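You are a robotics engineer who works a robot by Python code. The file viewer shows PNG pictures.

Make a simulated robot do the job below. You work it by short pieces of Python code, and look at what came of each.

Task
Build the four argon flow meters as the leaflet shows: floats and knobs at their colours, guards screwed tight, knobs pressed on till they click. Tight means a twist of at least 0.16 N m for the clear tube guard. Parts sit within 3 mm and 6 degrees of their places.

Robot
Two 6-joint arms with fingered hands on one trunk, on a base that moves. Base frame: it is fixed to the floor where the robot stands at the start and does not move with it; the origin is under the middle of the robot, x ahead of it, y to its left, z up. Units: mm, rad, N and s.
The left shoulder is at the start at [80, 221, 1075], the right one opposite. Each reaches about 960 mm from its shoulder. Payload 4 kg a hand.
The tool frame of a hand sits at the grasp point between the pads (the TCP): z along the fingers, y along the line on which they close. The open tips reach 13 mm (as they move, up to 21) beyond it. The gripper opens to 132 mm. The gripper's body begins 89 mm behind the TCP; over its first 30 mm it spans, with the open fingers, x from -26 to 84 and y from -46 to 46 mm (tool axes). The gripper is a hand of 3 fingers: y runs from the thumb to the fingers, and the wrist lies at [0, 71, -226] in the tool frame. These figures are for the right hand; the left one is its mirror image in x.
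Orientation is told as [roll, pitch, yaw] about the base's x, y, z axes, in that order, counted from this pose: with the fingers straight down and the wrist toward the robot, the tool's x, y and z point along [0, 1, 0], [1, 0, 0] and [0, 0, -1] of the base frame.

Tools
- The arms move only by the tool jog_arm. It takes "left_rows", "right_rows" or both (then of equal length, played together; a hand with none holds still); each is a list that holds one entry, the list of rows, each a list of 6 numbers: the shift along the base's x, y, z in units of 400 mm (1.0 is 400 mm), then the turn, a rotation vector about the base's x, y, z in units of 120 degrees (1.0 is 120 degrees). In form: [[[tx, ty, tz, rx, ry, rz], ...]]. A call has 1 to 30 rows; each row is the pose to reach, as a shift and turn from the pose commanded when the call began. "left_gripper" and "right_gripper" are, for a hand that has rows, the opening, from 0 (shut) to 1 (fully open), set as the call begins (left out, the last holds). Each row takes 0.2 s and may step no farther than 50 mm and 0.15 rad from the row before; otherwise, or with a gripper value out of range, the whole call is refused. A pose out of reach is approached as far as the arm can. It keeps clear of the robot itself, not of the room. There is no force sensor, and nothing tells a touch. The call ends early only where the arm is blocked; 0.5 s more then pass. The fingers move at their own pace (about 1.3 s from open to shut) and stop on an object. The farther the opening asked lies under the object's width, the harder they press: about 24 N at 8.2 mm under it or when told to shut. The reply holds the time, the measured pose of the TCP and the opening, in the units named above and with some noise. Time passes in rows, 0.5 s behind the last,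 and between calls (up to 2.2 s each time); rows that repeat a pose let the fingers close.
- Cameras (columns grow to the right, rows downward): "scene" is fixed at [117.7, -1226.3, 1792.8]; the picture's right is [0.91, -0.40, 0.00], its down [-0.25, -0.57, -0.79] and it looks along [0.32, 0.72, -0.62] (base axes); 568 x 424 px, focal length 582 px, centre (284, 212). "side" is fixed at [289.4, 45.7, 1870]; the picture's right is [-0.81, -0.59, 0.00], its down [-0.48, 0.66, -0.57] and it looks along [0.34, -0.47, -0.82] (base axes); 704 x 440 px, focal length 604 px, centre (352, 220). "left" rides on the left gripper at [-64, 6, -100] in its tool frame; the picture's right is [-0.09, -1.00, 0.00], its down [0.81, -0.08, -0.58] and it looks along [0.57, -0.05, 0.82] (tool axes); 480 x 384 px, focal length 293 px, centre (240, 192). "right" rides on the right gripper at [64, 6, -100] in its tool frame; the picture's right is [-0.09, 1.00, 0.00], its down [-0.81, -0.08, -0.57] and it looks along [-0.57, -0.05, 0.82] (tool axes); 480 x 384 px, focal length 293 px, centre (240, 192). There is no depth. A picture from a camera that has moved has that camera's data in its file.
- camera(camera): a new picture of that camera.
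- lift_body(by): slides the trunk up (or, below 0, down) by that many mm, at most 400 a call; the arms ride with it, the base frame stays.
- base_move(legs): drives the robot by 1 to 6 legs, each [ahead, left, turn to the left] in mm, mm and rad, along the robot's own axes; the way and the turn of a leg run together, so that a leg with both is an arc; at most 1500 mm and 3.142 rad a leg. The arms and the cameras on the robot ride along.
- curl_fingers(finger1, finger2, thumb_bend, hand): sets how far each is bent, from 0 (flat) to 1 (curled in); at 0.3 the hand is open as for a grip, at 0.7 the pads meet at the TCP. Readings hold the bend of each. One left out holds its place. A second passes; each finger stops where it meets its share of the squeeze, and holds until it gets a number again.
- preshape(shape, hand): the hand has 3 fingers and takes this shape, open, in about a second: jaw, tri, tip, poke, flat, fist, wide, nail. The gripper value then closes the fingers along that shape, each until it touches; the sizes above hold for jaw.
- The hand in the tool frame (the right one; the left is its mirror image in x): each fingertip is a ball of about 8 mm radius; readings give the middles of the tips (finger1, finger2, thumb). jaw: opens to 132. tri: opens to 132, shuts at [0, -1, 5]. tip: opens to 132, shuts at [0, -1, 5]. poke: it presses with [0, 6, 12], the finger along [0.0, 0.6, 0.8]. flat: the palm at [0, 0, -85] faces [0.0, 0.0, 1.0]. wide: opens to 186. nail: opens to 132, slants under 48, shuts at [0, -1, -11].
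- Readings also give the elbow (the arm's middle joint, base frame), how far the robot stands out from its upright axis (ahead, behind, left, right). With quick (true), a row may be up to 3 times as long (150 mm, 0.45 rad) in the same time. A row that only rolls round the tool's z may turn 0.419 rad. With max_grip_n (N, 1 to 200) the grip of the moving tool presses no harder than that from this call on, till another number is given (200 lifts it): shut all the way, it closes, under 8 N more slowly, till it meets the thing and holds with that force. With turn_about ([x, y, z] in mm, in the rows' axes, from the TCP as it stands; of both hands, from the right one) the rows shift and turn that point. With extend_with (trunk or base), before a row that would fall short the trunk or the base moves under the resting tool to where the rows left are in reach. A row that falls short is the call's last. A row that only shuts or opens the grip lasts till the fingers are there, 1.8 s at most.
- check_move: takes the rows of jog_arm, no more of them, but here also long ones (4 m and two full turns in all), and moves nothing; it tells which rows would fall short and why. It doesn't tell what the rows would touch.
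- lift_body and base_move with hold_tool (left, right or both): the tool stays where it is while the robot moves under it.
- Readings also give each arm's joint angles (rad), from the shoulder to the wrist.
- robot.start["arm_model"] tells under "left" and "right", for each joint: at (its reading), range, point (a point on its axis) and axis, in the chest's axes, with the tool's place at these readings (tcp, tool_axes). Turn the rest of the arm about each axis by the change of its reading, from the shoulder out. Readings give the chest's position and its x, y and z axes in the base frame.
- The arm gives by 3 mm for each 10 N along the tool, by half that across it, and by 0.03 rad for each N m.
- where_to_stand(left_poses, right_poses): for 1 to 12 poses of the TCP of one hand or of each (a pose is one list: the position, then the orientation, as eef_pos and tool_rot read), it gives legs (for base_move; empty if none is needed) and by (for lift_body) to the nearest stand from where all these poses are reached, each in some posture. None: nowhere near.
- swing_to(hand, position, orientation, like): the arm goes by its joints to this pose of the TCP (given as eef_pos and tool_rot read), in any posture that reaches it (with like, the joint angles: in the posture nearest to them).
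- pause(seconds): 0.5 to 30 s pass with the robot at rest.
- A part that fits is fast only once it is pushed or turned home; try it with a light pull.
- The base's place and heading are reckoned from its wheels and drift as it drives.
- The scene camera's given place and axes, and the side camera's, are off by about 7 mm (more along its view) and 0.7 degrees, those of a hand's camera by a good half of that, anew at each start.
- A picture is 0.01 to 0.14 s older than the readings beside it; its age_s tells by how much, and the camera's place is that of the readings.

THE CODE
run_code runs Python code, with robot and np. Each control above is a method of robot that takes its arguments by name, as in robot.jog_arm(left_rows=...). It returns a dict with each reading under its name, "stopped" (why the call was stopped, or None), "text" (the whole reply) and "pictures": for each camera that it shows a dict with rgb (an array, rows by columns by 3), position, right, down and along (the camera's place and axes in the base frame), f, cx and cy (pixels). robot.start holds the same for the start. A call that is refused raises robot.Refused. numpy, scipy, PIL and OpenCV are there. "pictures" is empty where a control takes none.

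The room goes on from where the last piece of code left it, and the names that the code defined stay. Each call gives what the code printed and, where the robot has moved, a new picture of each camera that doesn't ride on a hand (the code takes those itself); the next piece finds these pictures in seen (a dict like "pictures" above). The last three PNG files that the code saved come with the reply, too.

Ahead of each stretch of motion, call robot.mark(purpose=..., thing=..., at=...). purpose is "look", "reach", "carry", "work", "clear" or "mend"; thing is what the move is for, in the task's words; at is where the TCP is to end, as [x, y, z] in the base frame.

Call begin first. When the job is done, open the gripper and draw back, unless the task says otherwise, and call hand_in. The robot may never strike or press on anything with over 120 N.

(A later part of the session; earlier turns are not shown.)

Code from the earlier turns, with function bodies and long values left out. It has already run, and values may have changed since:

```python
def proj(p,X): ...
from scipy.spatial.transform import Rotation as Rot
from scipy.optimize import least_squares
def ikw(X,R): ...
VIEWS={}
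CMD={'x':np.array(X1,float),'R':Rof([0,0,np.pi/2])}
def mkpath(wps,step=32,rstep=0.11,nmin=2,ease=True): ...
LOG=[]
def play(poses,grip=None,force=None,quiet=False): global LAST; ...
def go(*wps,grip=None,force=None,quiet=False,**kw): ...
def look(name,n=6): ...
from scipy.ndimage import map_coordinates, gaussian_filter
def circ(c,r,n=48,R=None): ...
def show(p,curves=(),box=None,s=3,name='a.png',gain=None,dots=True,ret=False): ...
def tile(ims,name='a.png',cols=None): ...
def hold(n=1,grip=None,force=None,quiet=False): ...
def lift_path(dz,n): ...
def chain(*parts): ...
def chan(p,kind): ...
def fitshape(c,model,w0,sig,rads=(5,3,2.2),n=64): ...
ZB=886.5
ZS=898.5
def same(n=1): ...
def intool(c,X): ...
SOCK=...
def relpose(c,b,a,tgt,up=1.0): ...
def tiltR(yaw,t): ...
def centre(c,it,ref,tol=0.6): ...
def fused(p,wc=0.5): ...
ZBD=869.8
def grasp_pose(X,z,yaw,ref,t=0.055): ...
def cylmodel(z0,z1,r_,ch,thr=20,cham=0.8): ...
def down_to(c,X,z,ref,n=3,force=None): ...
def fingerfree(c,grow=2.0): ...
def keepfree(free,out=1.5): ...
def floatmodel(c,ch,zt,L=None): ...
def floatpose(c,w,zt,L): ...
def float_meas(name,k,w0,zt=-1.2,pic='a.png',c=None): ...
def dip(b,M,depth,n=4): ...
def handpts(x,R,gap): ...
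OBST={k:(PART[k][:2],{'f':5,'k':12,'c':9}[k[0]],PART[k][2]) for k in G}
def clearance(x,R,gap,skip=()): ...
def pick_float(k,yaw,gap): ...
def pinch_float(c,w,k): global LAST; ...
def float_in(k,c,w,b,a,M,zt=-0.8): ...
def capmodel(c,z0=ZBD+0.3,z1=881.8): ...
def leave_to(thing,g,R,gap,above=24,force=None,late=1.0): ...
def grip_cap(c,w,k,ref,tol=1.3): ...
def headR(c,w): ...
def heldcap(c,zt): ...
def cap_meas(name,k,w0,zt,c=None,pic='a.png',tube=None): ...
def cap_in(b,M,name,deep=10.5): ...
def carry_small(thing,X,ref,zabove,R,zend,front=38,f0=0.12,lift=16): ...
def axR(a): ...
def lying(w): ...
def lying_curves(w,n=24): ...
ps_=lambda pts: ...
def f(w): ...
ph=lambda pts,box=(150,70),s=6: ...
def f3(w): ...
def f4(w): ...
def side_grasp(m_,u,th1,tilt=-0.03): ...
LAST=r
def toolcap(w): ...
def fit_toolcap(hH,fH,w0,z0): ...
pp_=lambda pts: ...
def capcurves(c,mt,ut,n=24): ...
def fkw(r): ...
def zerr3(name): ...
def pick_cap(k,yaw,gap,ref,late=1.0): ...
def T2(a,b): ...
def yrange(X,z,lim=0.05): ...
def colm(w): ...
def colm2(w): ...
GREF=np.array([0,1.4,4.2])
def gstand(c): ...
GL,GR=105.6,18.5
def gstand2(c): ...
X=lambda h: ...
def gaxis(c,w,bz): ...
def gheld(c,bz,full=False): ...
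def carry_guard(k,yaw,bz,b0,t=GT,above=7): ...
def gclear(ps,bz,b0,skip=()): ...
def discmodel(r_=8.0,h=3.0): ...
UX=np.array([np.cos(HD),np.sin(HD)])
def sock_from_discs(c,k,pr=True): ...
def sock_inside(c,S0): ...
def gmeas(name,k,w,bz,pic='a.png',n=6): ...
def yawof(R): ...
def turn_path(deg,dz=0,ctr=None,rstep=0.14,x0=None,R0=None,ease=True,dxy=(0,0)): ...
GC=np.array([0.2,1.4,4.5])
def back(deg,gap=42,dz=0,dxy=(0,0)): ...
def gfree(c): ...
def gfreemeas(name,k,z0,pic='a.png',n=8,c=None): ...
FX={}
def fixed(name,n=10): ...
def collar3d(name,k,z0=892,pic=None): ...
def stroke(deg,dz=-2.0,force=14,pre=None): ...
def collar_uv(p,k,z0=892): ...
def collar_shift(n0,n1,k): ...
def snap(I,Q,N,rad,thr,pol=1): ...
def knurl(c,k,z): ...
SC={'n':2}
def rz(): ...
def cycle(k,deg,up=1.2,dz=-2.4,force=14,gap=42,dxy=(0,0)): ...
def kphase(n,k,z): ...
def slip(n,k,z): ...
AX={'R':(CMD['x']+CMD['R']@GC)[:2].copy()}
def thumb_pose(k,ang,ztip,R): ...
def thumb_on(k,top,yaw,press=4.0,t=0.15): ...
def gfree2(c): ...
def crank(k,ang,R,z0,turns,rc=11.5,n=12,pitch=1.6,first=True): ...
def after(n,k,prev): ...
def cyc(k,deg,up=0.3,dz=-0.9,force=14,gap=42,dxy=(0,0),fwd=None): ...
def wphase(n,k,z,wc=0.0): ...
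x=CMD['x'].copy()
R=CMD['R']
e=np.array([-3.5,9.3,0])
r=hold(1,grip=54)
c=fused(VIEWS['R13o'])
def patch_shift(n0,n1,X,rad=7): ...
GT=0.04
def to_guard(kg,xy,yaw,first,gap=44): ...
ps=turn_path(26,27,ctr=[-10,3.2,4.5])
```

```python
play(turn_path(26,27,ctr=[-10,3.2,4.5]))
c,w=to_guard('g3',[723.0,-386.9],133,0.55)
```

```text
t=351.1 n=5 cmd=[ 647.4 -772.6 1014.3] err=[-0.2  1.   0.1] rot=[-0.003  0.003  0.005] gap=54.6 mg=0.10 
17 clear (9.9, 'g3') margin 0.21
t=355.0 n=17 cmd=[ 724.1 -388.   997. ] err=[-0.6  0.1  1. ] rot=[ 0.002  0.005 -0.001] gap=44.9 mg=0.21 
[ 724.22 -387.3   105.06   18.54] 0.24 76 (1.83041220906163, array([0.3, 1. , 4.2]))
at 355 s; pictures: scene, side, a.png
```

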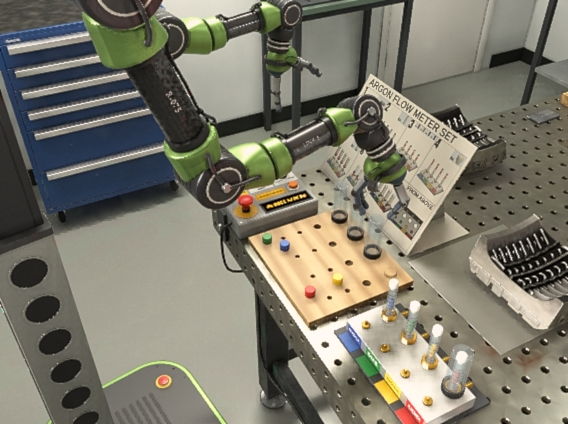

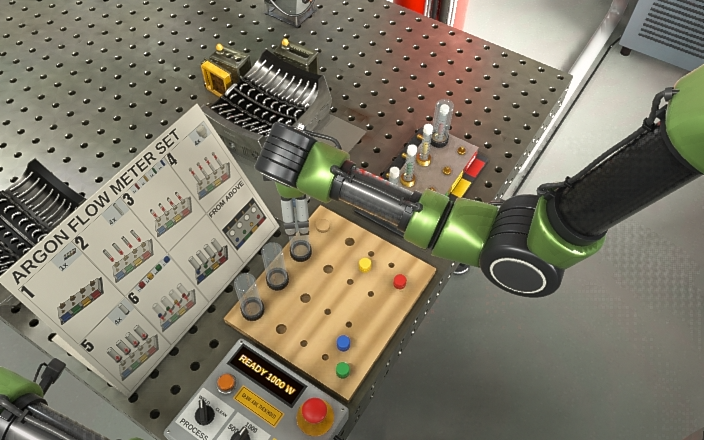

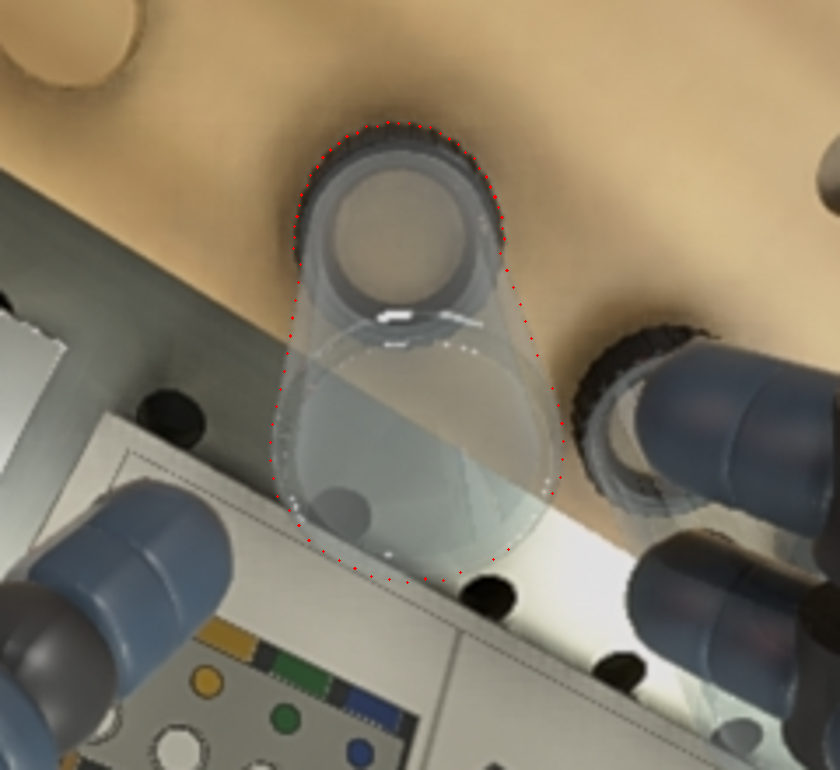

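```python
def grip_guard(kg,c,w):
    r=down_to(c,w,ZBD+GL-9.3,GREF,force=14)
    c=fused(look(kg+'_1',6));w1,E,e=fitshape(c,gstand(c),[w[0],w[1],GL,GR],[3,3,1,0.3],rads=(4,3,2.2));it=intool(c,np.r_[w1[:2],ZBD+GL-9.3]);print('in tool',it.round(2),zerr3('tmp'))
    assert np.linalg.norm(it[:2]-GREF[:2])<3
    centre(c,it,GREF[:2],1.4)
    r=hold(1,grip=0,force=14);print(r['right_fingertips'])
    c=fused(look(kg+'_2',6),0.3);bz=c['tx'][2]-ZBD+0.2;w2,E,e=fitshape(c,gheld(c,bz),[0,-2.5],[4,4],rads=(5,3,2.2));print('bz',round(bz,2),w2.round(2),round(e,2),len(E));assert 26<r['right_finger_gap']<33
    return bz,w2
def bring_guard(kg,k,yaw,bz,b0):
    x,T,R,Rk=carry_guard(k,yaw,bz,b0,t=GT);del OBST[kg];d=T-x
    ymid=max(T[1]+85,-545) if x[1]>-420 else -560
    wps=[(x+[-3,-14,58],Rk(0.1)),(np.array([x[0]+d[0]*(ymid-x[1])/d[1]*0.9,ymid,T[2]+2]),Rk(0.7)),(T+[5,32,3],R),(T,R)]
    ps=chain(lambda:lift_path(16,3),lambda:mkpath(wps,step=34,rstep=0.11));gc=gclear(ps,bz,b0);mg=min(ikw(*p_)[1] for p_ in ps);print(gc,len(ps),round(mg,2));assert gc[0]>5
    r=play(ps);print(r['right_fingertips'])
    c=fused(look(kg+'_3',6));w,E,e=fitshape(c,gheld(c,bz),b0,[4,4],rads=(8,5,3,2.2));B,a,Rg=gaxis(c,w,bz);S,E1=sock_from_discs(c,k);print(w.round(2),round(e,2),len(E),B.round(1),a.round(3),'S',S.round(2))
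    show(c,[(E,'red'),(E1,'red'),(circ(np.r_[S,988.5],9,24),'lime')],box=(120,0,400,250),s=3.5,name='a.png');return c,w,B,a,S
bz,b0=grip_guard('g3',c,w)
c,w,B,a,S=bring_guard('g3','Y',133,bz,b0)
```

```text
t=356.5 n=3 cmd=[ 725.5 -388.8  969.9] err=[1.2 0.1 0.9] rot=[ 0.004  0.003 -0.001] gap=44.9 mg=0.70 
in tool [0.58 2.21 4.4 ] (1.6635177562051997, array([1.1, 0.9, 3.1]))
t=358.0 n=1 cmd=[ 725.5 -388.8  969.9] err=[ 0.4 -1.   0.3] rot=[ 0.002  0.005 -0.001] gap=30.5 mg=0.74 
[[12.4, 23.4, 5.0], [-12.6, 22.7, 4.7], [0.3, -20.7, 3.2]]
bz 100.82 [ 0.22 -2.52] 0.33 35
(7.0, 'tY') 16 0.12
t=362.4 n=16 cmd=[ 653.8 -713.8 1096.3] err=[-0.1  1.8 -0.1] rot=[ 0.004  0.003 -0.001] gap=30.1 mg=0.12 
[[11.9, 23.5, 5.5], [-11.9, 22.5, 5.0], [0.4, -22.2, 2.9]]
  disc Y [ 596.83 -716.1 ] 36 0.08 -> [ 652.76 -713.24]
  disc G [ 593.34 -649.69] 64 0.13 -> [ 652.64 -712.74]
[ 0.49 -2.03] 0.17 26 [ 651.7 -711.6  995.6] [ 0.007 -0.004  1.   ] S [ 652.7  -713.01]
at 362 s; pictures: scene, side, a.png
```

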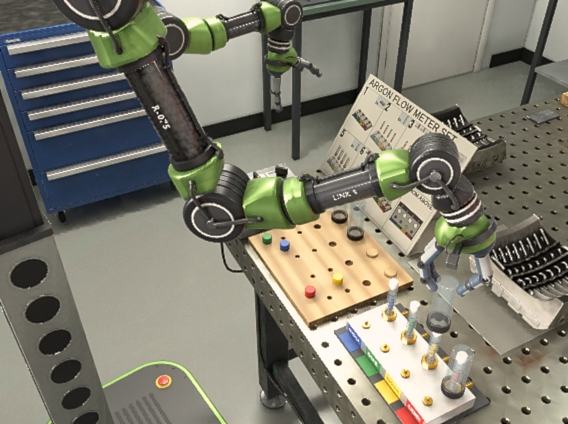

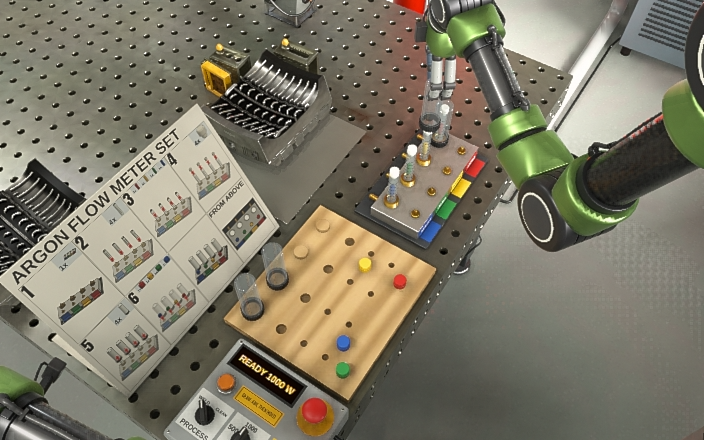

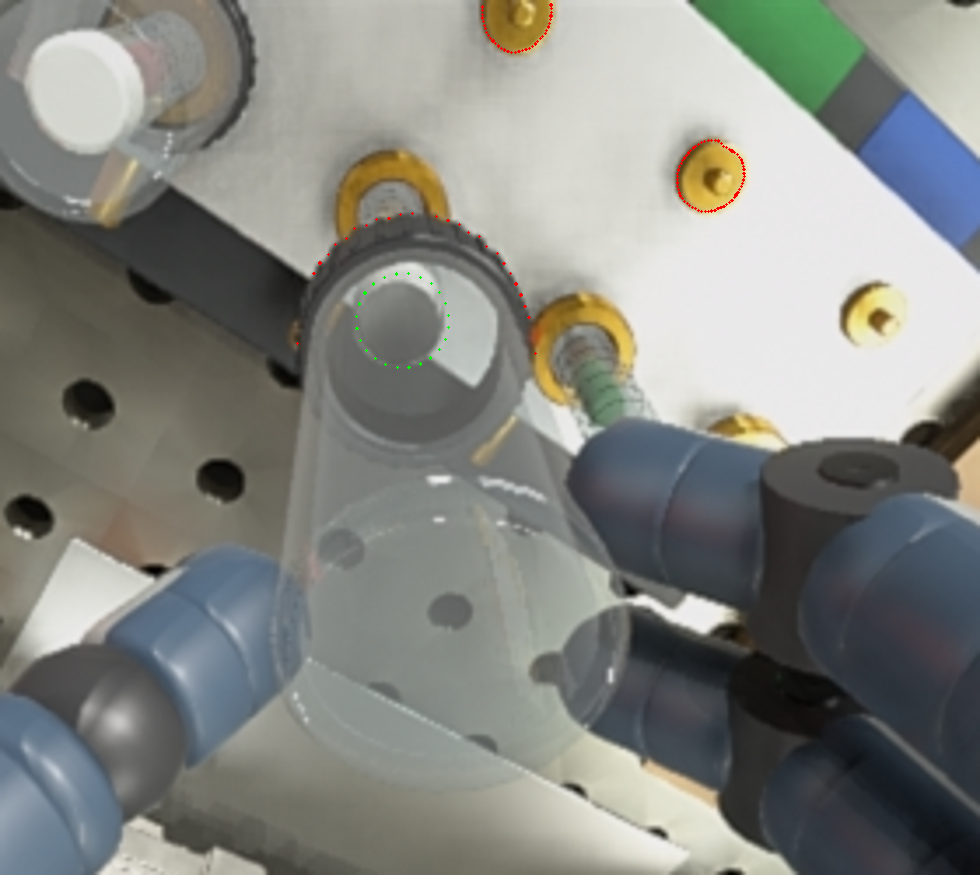

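```python
def seat_guard(kg,k,c,w,B,a,S,bz):
    go(relpose(c,B,a,np.r_[S,ZS+3.0],up=0.7),step=26)
    c,w,B,a,S=gmeas(kg+'_4',k,w,bz,pic='b.png',n=8);assert np.linalg.norm(B[:2]-S)<3
    x=CMD['x']+np.r_[(S-B[:2])*1.05,0];R=CMD['R'];h_=B[2]-ZS
    r=play([(x+[0,0,dz],R) for dz in(-0.3*h_,-0.7*h_,-h_-1,-h_-3.5)]);ze=zerr3('tmp');print('3.5 in',ze)
    if np.mean(ze[1][:2])>1.8: 
        gmeas(kg+'_5',k,w,bz);return False
    r=play([(x+[0,0,-h_-dz],R) for dz in(6,7.8)]);print(zerr3('tmp'),r['right_fingertips'])
    c,w,B,a,S=gmeas(kg+'_6',k,w,bz);fixed(k+'0');print('collar',collar3d(k+'0',k,z0=894));return True
ok=seat_guard('g3','Y',c,w,B,a,S,bz)
```

```text
t=363.8 n=5 cmd=[ 654.3 -714.8 1002.3] err=[ 0.3  0.  -0.5] rot=[ 0.002  0.003 -0.003] gap=30.1 mg=0.13 
g3_4 w [ 0.48 -2.09] 0.22 35 B [ 653.53 -713.81  901.43] a [0.001 0.    1.   ] S [ 652.18 -712.27] B-S [ 1.35 -1.53]
t=365.1 n=4 cmd=[ 652.9 -713.2  995.9] err=[ 1.7 -0.3  0.2] rot=[ 0.001 -0.    -0.001] gap=30.1 mg=0.18 
3.5 in (0.6046242674898016, array([0.1, 0.2, 1.5]))
t=365.7 n=2 cmd=[ 652.9 -713.2  991.6] err=[ 1.4 -0.   0.5] rot=[ 0.    -0.002  0.001] gap=30.1 mg=0.18 
(1.6846201620293566, array([1.7, 0.5, 2.9])) [[11.6, 22.6, 4.1], [-12.5, 21.6, 4.3], [0.4, -22.7, 4.4]]
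g3_6 w [ 0.17 -2.28] 0.27 35 B [ 652.64 -712.44  891.27] a [-0.006  0.001  1.   ] S [ 652.3  -712.84] B-S [0.34 0.4 ]
collar (array([ 652.65, -713.9 ,  894.95]), [29, 25])
at 366 s; pictures: scene, side, b.png, a.png
```

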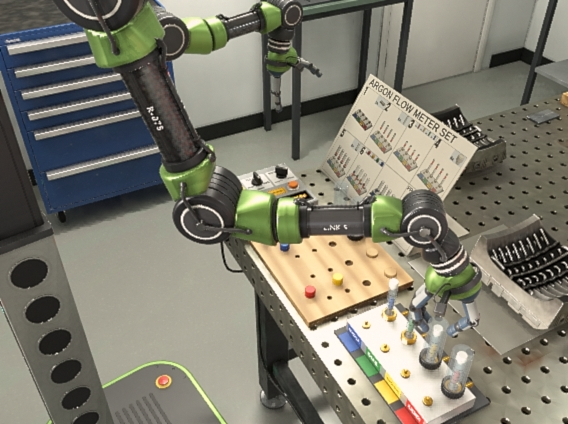

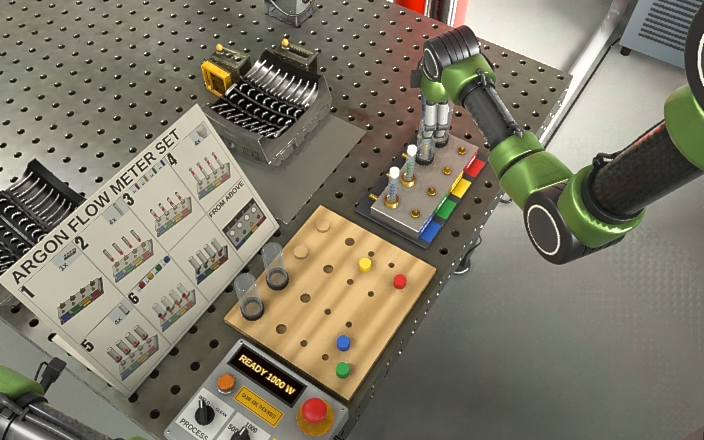

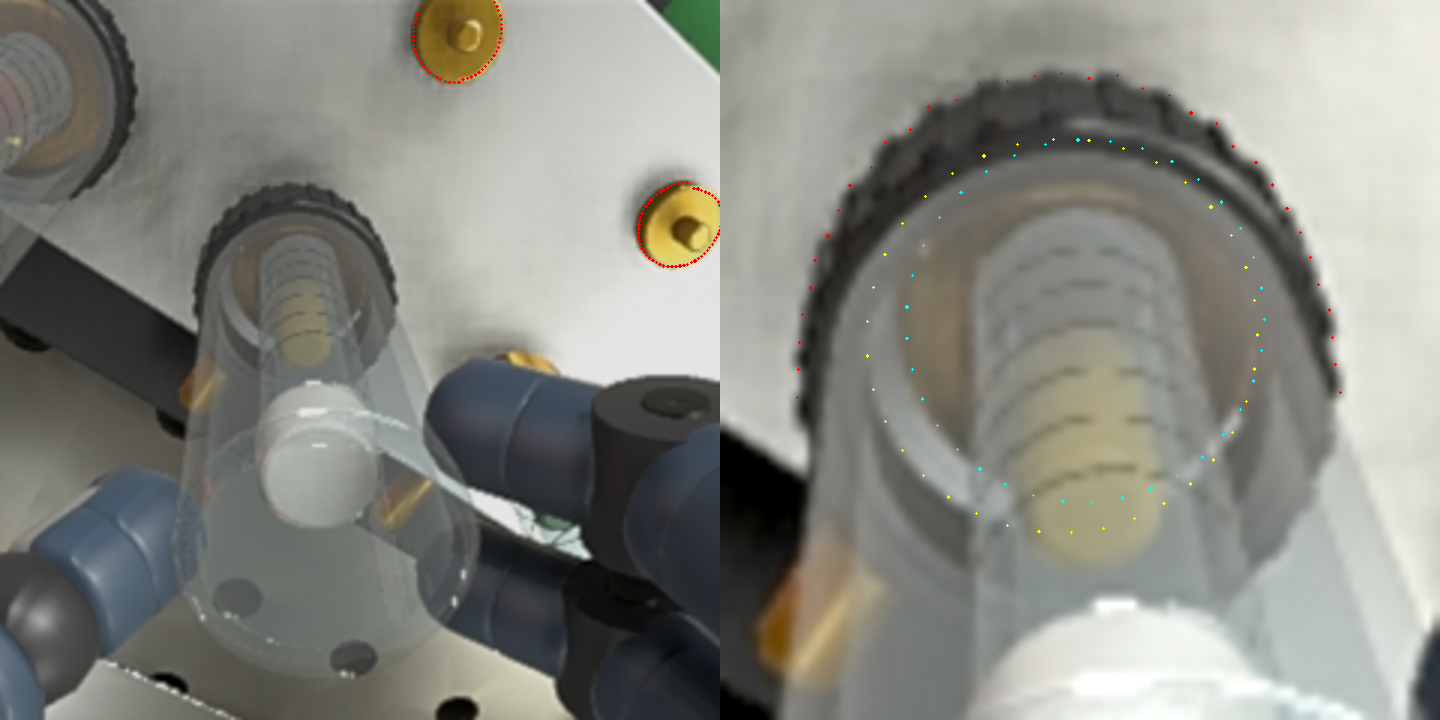

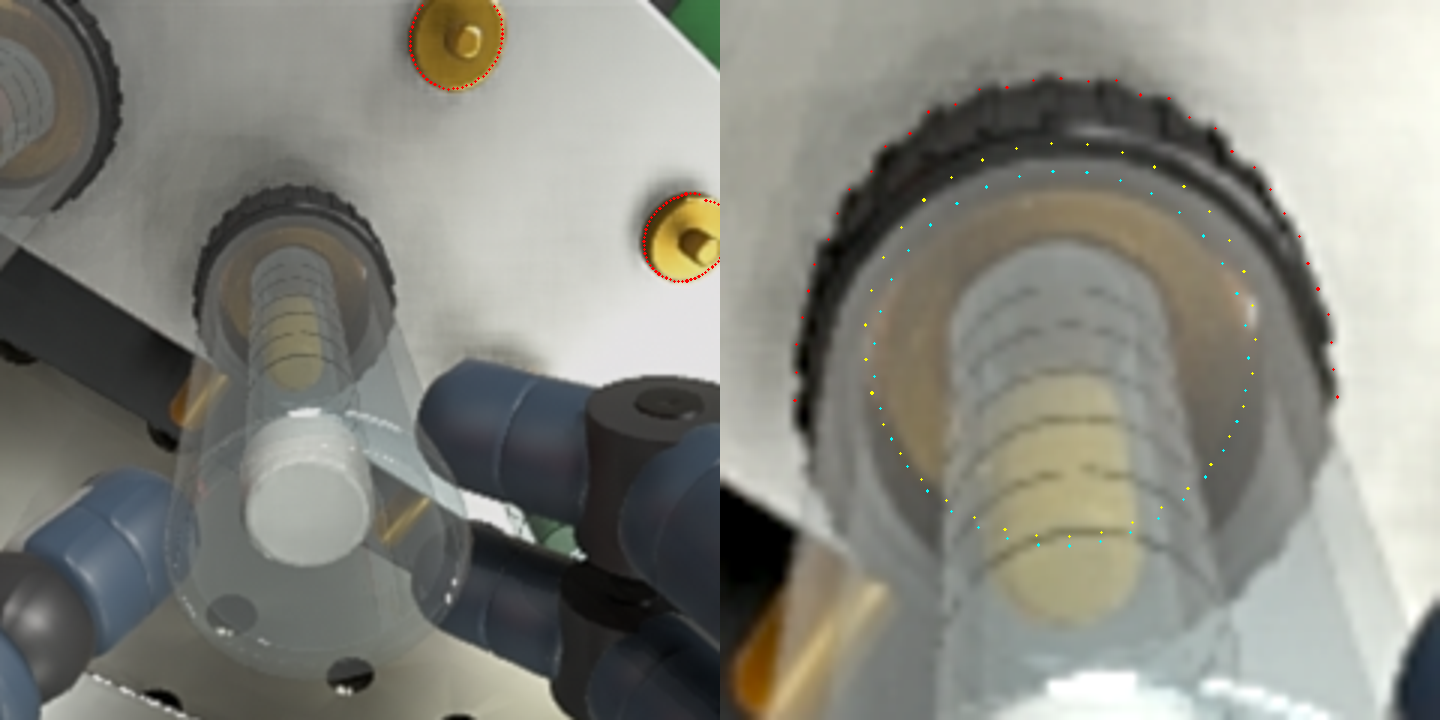

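```python
OBST['tR']=(OBST['tR'][0],18.5,995.0)
for gp in(30,39,41):
    print(gp,[min(clearance(a_+[0,0,dz_],b_,gp,['tY']) for a_,b_ in turn_path(-102,0,rstep=0.05)) for dz_ in(0,-1,-2,-3)])
def after(n,k,prev,z0=None):
    look(n,6);fixed(n);z0=ZC.get(k,894);z1=collar3d(n,k,z0=z0)[0];ZC[k]=z1[2];sh=collar_shift(prev,n,k)[0];q=rz()
    print(n,f"t={LAST['time_s']} yaw {yawof(CMD['R']):.0f} z {CMD['x'][2]:.1f} collar",z1,'shift',sh,'wph',wphase(n,k,z1[2]-1,0.3),'rz',q,'err',LOG[-1][2].round(1),np.round(LAST['right_fingertips'],0)[:,1]);return z1,sh,0,q
ZC={};TOT={'Y':0};SC['n']=1
robot.mark(purpose='work',thing='clear tube guard',at=CMD['x'].tolist())
r=play(turn_path(-102,-1.2,rstep=0.147));TOT['Y']+=102;after('Y1c','Y','Y0')
n,z1,sh,sl,q=cyc('Y',104,up=1.6,dz=-1.8,gap=40,force=12);TOT['Y']+=104
tile([show(VIEWS[n+'o'],box=(100,20,340,250),s=3.5,ret=True),show(VIEWS[n+'c'],box=(100,20,340,250),s=3.5,ret=True)],'a.png')
```

```text
30 [(5.5, 'tR'), (4.9, 'tR'), (4.5, 'tR'), (3.9, 'tR')]
39 [(2.5, 'tR'), (1.9, 'tR'), (1.3, 'tR'), (0.8, 'tR')]
41 [(1.8, 'tR'), (1.2, 'tR'), (0.6, 'tR'), (0.1, 'tR')]
t=368.9 n=13 cmd=[ 650.5 -713.2  990.4] err=[ 1.2 -0.8  1.8] rot=[-0.002 -0.003  0.001] gap=30.1 mg=0.11 
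Y1c t=368.9 yaw 31 z 990.4 collar [ 652.56 -713.81  894.38] shift [-0.21  0.01 -0.47] wph (8.0, 122) rz [-0.0003  0.0008  0.0014] err [ 1.2 -0.8  1.8] [ 23.  22. -23.]
Y2c t=377.2 yaw 31 z 990.2 collar [ 652.5  -713.86  893.81] shift [-0.11 -0.18 -0.52] wph (11.6, 129) rz [-0.0032 -0.0012 -0.0009] err [ 1.3 -0.6 -1. ] [ 21.  20. -24.]
at 377 s; pictures: scene, side, a.png
```

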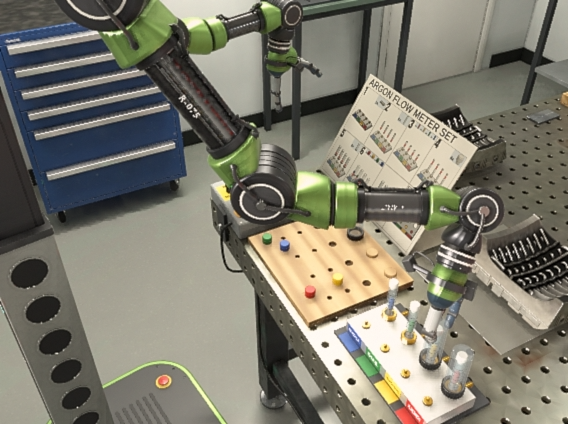

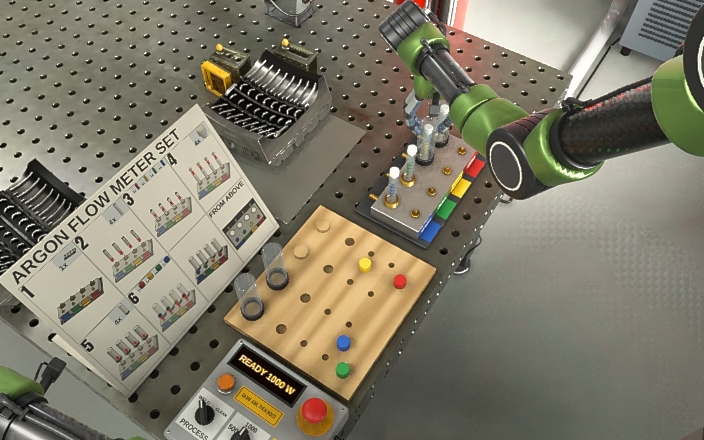

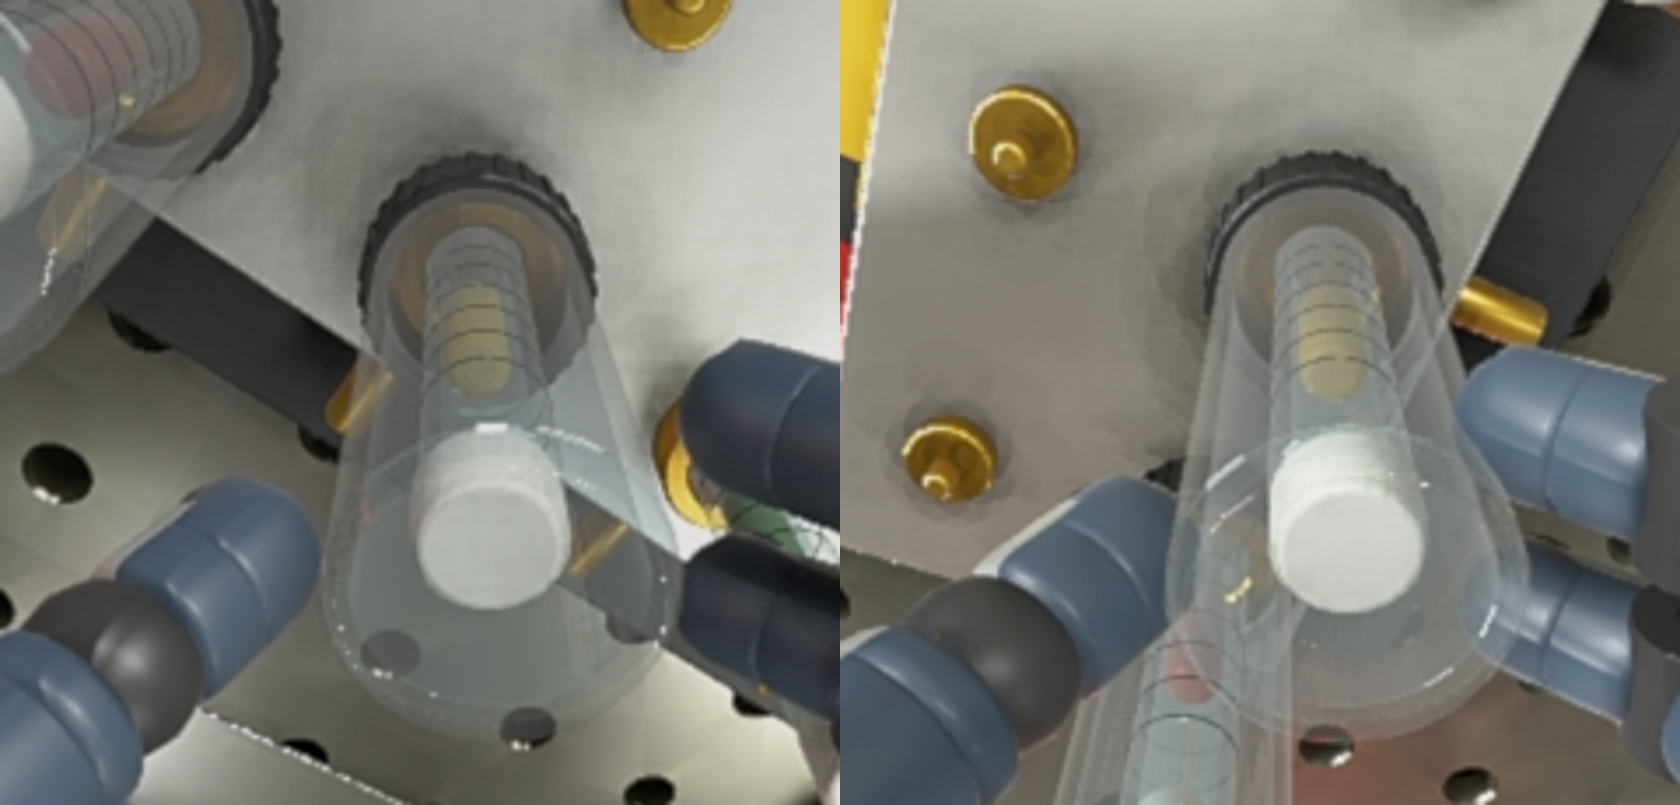

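```python
def axis_off(n,k):
    c=fused(VIEWS[n],0.0);z=ZC[k]-0.5
    w,E,e=fitshape(c,gfree2(c),[*SOCK[k][:2],z,106],[3,3,1,0.5],rads=(4,3,2.2));it=intool(c,np.r_[w[:2],986]);x0,R0=VIEWS[n]['cmd']
    return (w[:2]-(x0+R0@GC)[:2]).round(2),it.round(2)
offs=[axis_off(n_,'Y') for n_ in('Y1c','Y2o','Y2c')];print(offs)
def rundown(k,deg,nmax,zstop,dxy=(0,0),up=0.6,dz=-0.6):
    for i in range(nmax):
        if ZC[k]-deg/180<zstop: print('near end');break
        n,z1,sh,sl,q=cyc(k,deg,up=up,dz=dz,gap=40,force=12,dxy=dxy if i==0 else (0,0));TOT[k]+=deg
        ft=np.array(LAST['right_fingertips'])
        if q.mean()>0.0055 or abs(ft[0,1]-ft[1,1])>4 or np.linalg.norm(LOG[-1][2][:2])>3.2: print('resistance');break
    print('total',TOT[k]);return n
d=np.mean([o[0] for o in offs],0)*0.7;print(d)
play(chain(same,lambda:turn_path(104,1.3,dxy=d,rstep=0.147)),grip=40,quiet=True);SC['n']+=1;n=f"Y{SC['n']}";look(n+'o',6);fixed(n+'o');print(axis_off(n+'o','Y'))
play(chain(same,lambda:turn_path(-104,-0.6,rstep=0.147)),grip=0,force=12,quiet=True);TOT['Y']+=104;after(n+'c','Y',n+'o')
n=rundown('Y',104,6,889.45)
tile([show(VIEWS[n+'o'],box=(100,20,340,250),s=3.5,ret=True),show(VIEWS[n+'c'],box=(100,20,340,250),s=3.5,ret=True)],'a.png')
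```

```text
[(array([ 0.33, -0.99]), array([-0.05,  1.3 ,  6.66])), (array([0.53, 0.11]), array([-0.36, -0.01,  4.09])), (array([ 1.07, -1.58]), array([-0.3 ,  0.85,  3.76]))]
[ 0.45033333 -0.574     ]
(array([0.3 , 0.42]), array([-1.  , -0.08,  5.42]))
Y3c t=385.5 yaw 31 z 990.9 collar [ 652.56 -713.96  893.16] shift [-0.04 -0.06 -0.53] wph (9.9, 98) rz [-0.0015  0.0009  0.0011] err [ 1.   1.  -0.1] [ 20.  21. -24.]
Y4c t=394.1 yaw 31 z 990.9 collar [ 652.53 -713.92  892.47] shift [ 0.11  0.11 -0.83] wph (10.4, 83) rz [-0.001   0.0008  0.0012] err [ 1.2 -0.3 -1.3] [ 20.  21. -24.]
Y5c t=402.1 yaw 31 z 990.9 collar [ 652.5  -713.91  891.9 ] shift [-0.01  0.11 -0.52] wph (12.4, 130) rz [-0.0028 -0.0031 -0.0016] err [-0.5 -1.8 -0.1] [ 23.  23. -23.]
Y6c t=410.7 yaw 31 z 990.9 collar [ 652.53 -713.88  891.46] shift [ 0.21 -0.1  -0.6 ] wph (11.3, 100) rz [-0.0002  0.0029  0.0026] err [ 0.8  0.5 -1.3] [ 22.  21. -23.]
Y7c t=419.6 yaw 31 z 990.9 collar [ 652.44 -713.93  890.81] shift [-0.31 -0.06 -0.34] wph (1.0, 108) rz [0.0005 0.0019 0.0027] err [ 0.2 -0.4 -1.2] [ 22.  22. -23.]
Y8c t=428.3 yaw 31 z 990.9 collar [ 652.47 -713.96  890.33] shift [ 0.3  -0.   -0.63] wph (12.4, 113) rz [0.0037 0.0059 0.0046] err [0.8 0.2 1. ] [ 22.  22. -23.]
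Y9c t=437.1 yaw 31 z 990.9 collar [ 652.48 -714.02  889.88] shift [-0.03 -0.22 -0.46] wph (0.2, 119) rz [0.0005 0.0028 0.0011] err [1.2 0.2 0.9] [ 22.  21. -23.]
total 934
at 437 s; pictures: scene, side, a.png
```

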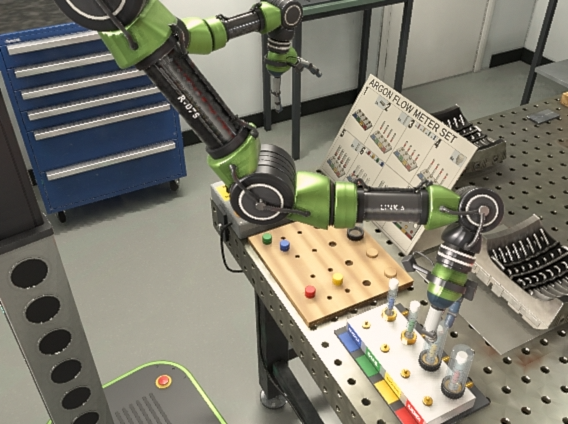

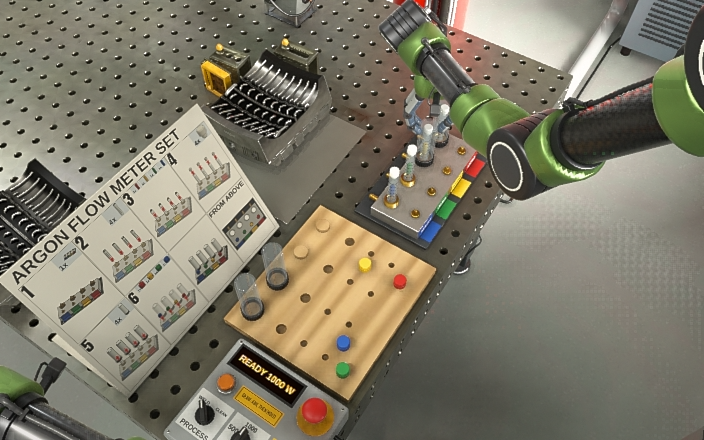

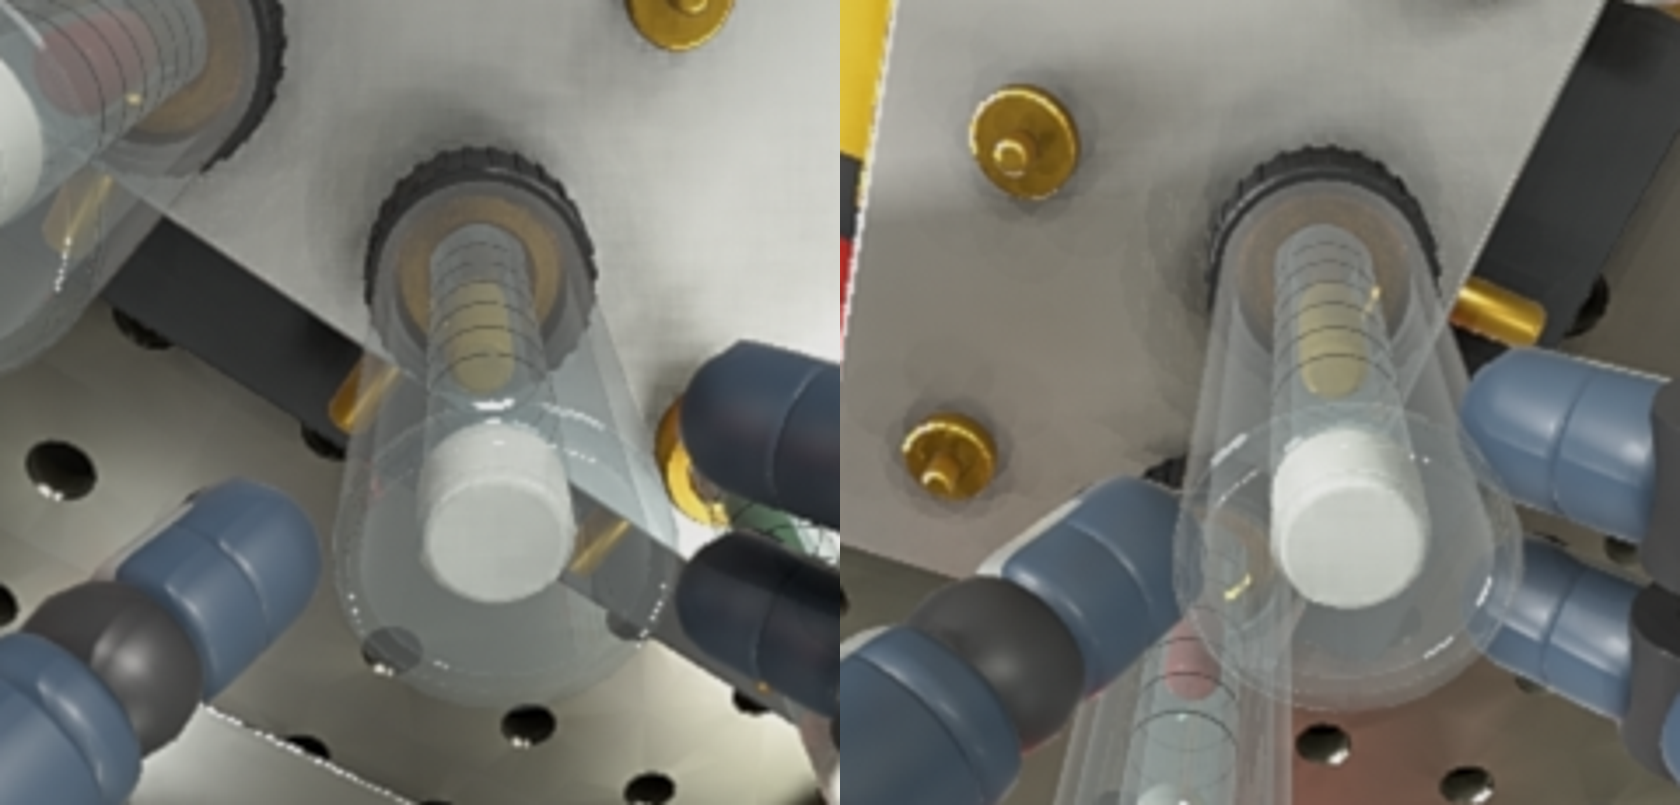

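```python
n=rundown('Y',104,1,889.2)
def tphase(n,k,z):
    "knurl phase in the tool's frame"
    c=fused(VIEWS[n],0.0);th,P=knurl(c,k,z);F=(P*np.exp(-1j*28*(th-np.radians(yawof(c['tR']))))).sum();return (-np.degrees(np.angle(F))/28)%(360/28)
def final_start(k,deg,first,force=16,dzb=-1.2):
    SC['n']+=1;n=f"{k}{SC['n']}"
    ps=chain(same,lambda:[(x_+[0,0,dzb*np.clip((i-8)/4,0,1)],R_) for i,(x_,R_) in enumerate(turn_path(deg,0.4,rstep=0.147))])
    play(ps,grip=40,quiet=True);look(n+'o',6);fixed(n+'o')
    play(chain(same,lambda:turn_path(-first,-first/180,rstep=0.147)),grip=0,force=force,quiet=True);TOT[k]+=first;after(n+'c',k,n+'o');SC['last']=n+'c';SC['lag']=0;SC['i']=0
    print('tphase',round(tphase(n+'o',k,ZC[k]-1),1),round(tphase(n+'c',k,ZC[k]-1),1))
def inc(k,deg):
    SC['i']+=1;n=f"{k}{SC['n']}i{SC['i']}";play(turn_path(-deg,-deg/200,rstep=0.11,ease=False),quiet=True);TOT[k]+=deg
    z1,sh,sl,q=after(n,k,SC['last']);per=360/28;d=(tphase(n,k,z1[2]-1)-tphase(SC['last'],k,z1[2]-1)+2.5)%per-2.5;SC['lag']+=d;SC['last']=n
    print('   total',TOT[k],'lag step',round(d,1),'sum',round(SC['lag'],1));return d,q
final_start('Y',104,36)
for i in range(5):
    d,q=inc('Y',10)
    if d>2.5 or q.mean()>0.0065: break
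tile([show(VIEWS[SC['last']],box=(100,20,340,250),s=3.5,ret=True)],'a.png')
```

```text
Y10c t=445.5 yaw 31 z 990.9 collar [ 652.49 -713.91  889.24] shift [-0.15  0.09 -0.53] wph (11.6, 108) rz [-0.0004  0.0008 -0.    ] err [ 0.3 -1.1  0.4] [ 23.  22. -23.]
total 1038
Y11c t=452.1 yaw 99 z 989.9 collar [ 652.52 -713.86  889.12] shift [-0.25 -0.04  0.07] wph (4.4, 132) rz [0.0031 0.005  0.0055] err [-0.4 -2.3 -1.2] [ 22.  22. -21.]
tphase 6.0 8.0
Y11i1 t=453.0 yaw 89 z 989.8 collar [ 652.52 -713.86  888.96] shift [ 0.03  0.09 -0.21] wph (8.5, 110) rz [0.007  0.0077 0.0081] err [-0.4 -2.2 -1.2] [ 22.  22. -21.]
   total 1084 lag step 1.0 sum 1.0
at 453 s; pictures: scene, side, a.png
```

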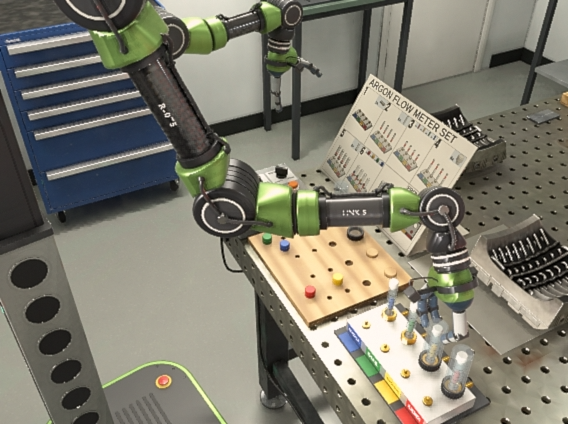

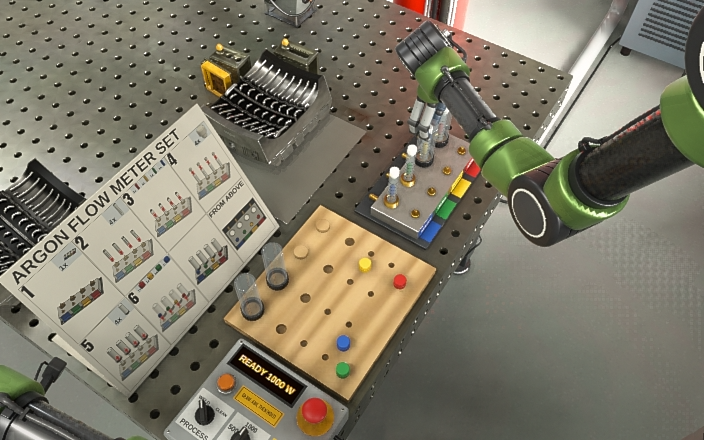

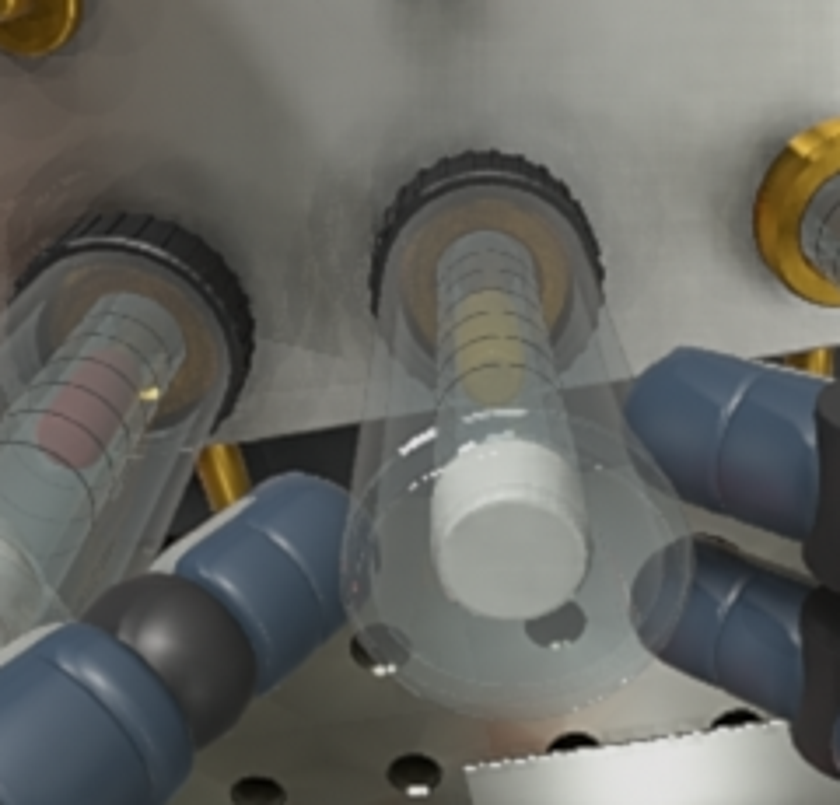

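```python
for i in range(4):
    d,q=inc('Y',10)
    if d>3 or q.mean()>0.0125: break
tile([show(VIEWS[SC['last']],box=(100,20,340,250),s=3.5,ret=True)],'a.png')
```

```text
Y11i2 t=453.8 yaw 79 z 989.8 collar [ 652.6  -713.8   888.75] shift [ 0.03  0.01 -0.11] wph (12.9, 155) rz [0.0075 0.0112 0.0098] err [ 1.2  0.4 -1. ] [ 22.  22. -21.]
   total 1094 lag step 1.4 sum 2.5
Y11i3 t=454.6 yaw 69 z 989.7 collar [ 652.54 -713.82  888.91] shift [-0.03  0.04  0.06] wph (7.8, 103) rz [0.0154 0.0148 0.0147] err [-0.1 -0.5  0.3] [ 21.  22. -21.]
   total 1104 lag step 4.7 sum 7.1
at 455 s; pictures: scene, side, a.png
```

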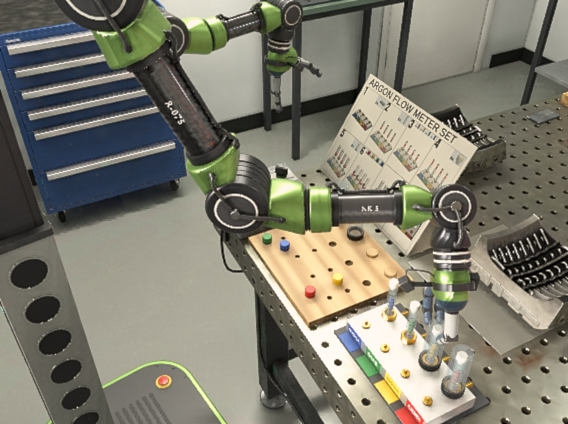

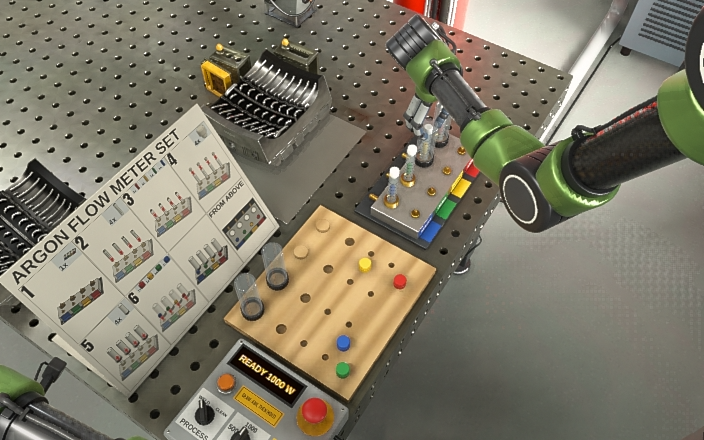

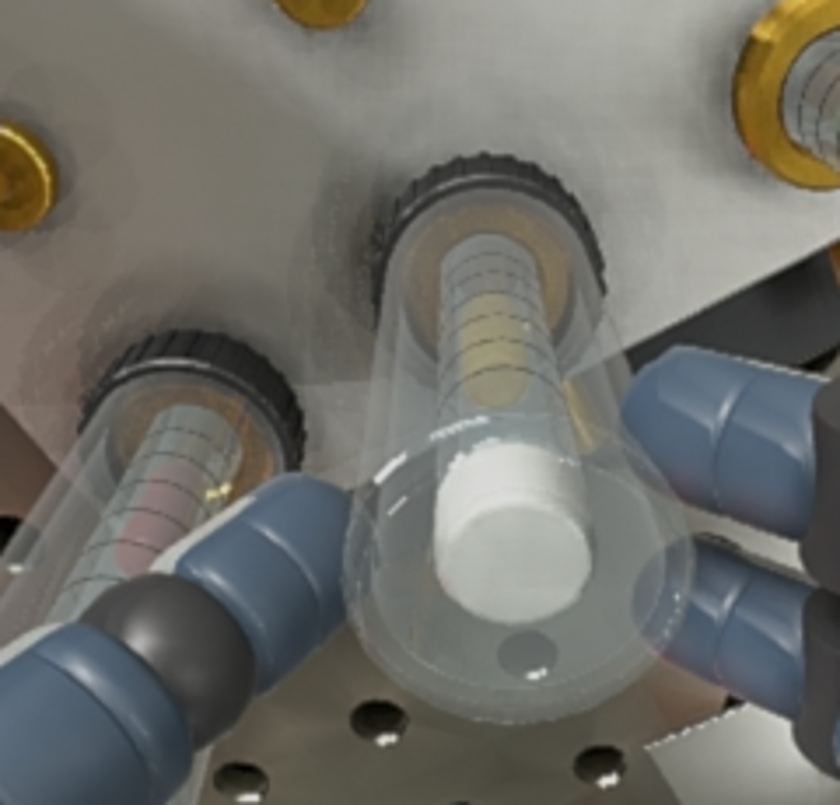

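```python
def leave_guard(k,turn=24):
    robot.mark(purpose='clear',thing='clear tube guard',at=(CMD['x']+[0,0,25]).tolist())
    n0=SC['last'];r=play(chain(same,lambda:[(x_+[0,0,dz_],R_) for (x_,R_),dz_ in zip(turn_path(turn,0,rstep=np.radians(turn)/3.9,ease=False),(5,12,19,25))]),grip=40)
    look(k+'off',6);fixed(k+'off');print('rz',rz(),'wph',wphase(n0,k,ZC[k]-1,0.),wphase(k+'off',k,ZC[k]-1,0.3),collar3d(k+'off',k,z0=889));OBST['t'+k]=(SOCK[k][:2].copy(),18.5,995.0)
leave_guard('Y')
c,w=to_guard('g2',[719.8,-313.5],140,0.55)
```

```text
t=457.1 n=5 cmd=[ 652.4 -714.3 1014.7] err=[-0.1  1.1 -0.9] rot=[ 0.003  0.004 -0.   ] gap=39.2 mg=0.45 
rz [-0.0006 -0.0001  0.0009] wph (7.8, 102) (8.2, 121) (array([ 652.54, -713.84,  888.92]), [29, 27])
14 clear (7.4, 'tY') margin 0.63
t=461.1 n=14 cmd=[ 721.  -314.5  997. ] err=[ 1.  -0.9 -0. ] rot=[ 0.001 -0.002  0.   ] gap=43.2 mg=0.63 
[ 719.28 -312.46  105.68   18.58] 0.24 72 (0.8984137945425346, array([ 0.3, -0. ,  2.4]))
at 461 s; pictures: scene, side, a.png
```

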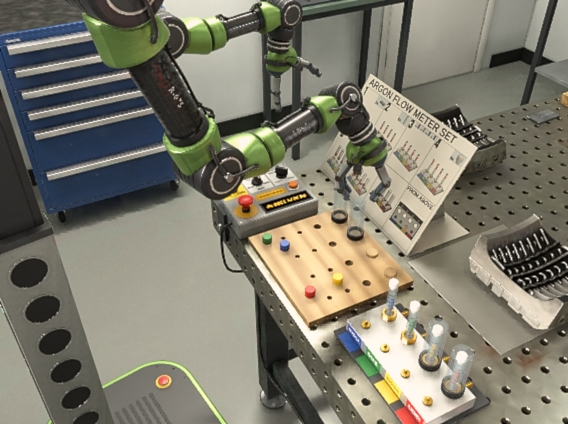

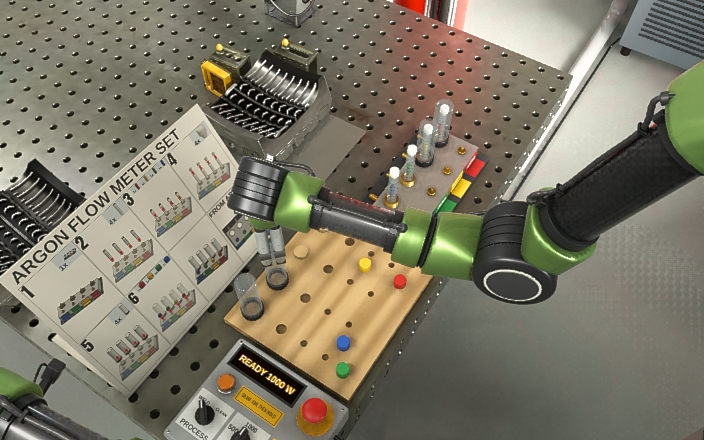

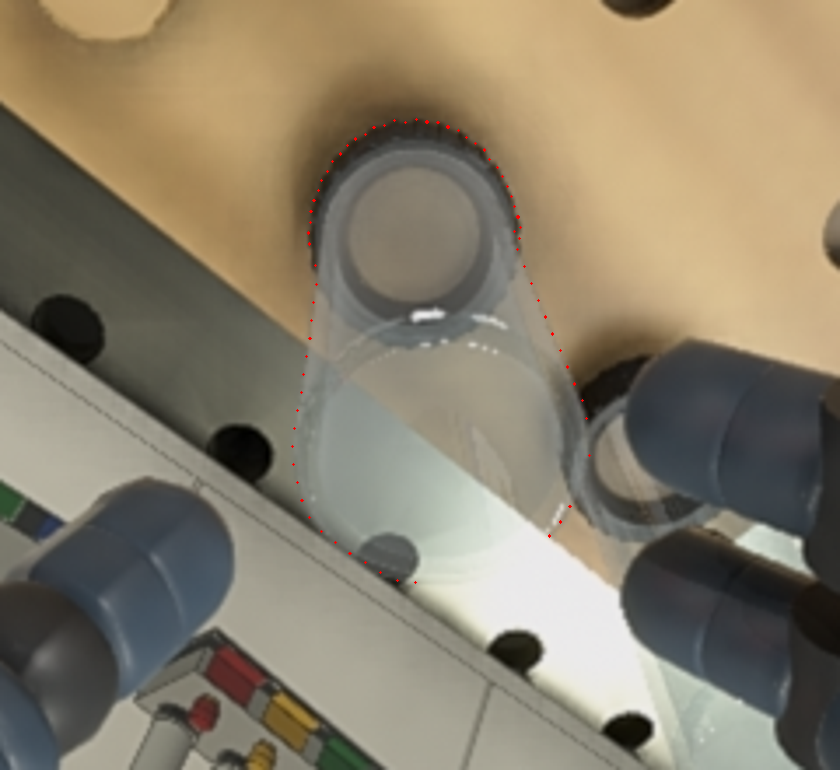

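```python
bz,b0=grip_guard('g2',c,w)
c,w,B,a,S=bring_guard('g2','G',140,bz,b0)
```

```text
t=462.3 n=3 cmd=[ 720.4 -313.2  970.2] err=[ 0.2 -1.9 -1.6] rot=[-0.001 -0.001  0.001] gap=43.2 mg=0.69 
in tool [-0.23  1.13  3.68] (-0.060578051292395685, array([-0.2, -1.6,  1.6]))
t=463.5 n=1 cmd=[ 720.4 -313.2  970.2] err=[ 1.  -1.4 -1.1] rot=[ 0.002  0.004 -0.   ] gap=29.3 mg=0.73 
[[11.6, 21.9, 5.2], [-12.0, 22.7, 5.3], [0.3, -22.9, 3.6]]
bz 99.89 [-0.7  -3.21] 0.27 34
(7.0, 'tG') 16 0.11
t=467.7 n=16 cmd=[ 649.5 -647.8 1095.4] err=[ 0.9 -0.5  0.1] rot=[ 0.003  0.002 -0.001] gap=28.9 mg=0.11 
[[11.6, 21.9, 5.2], [-12.0, 22.7, 5.3], [0.3, -22.9, 3.6]]
  disc G [ 593.28 -649.67] 53 0.08 -> [ 649.21 -646.8 ]
  disc B [ 589.74 -583.23] 64 0.17 -> [ 649.04 -646.29]
[-0.68 -3.16] 0.21 27 [ 649.8 -647.   995.5] [-0.012 -0.004  1.   ] S [ 649.15 -646.61]
at 468 s; pictures: scene, side, a.png
```

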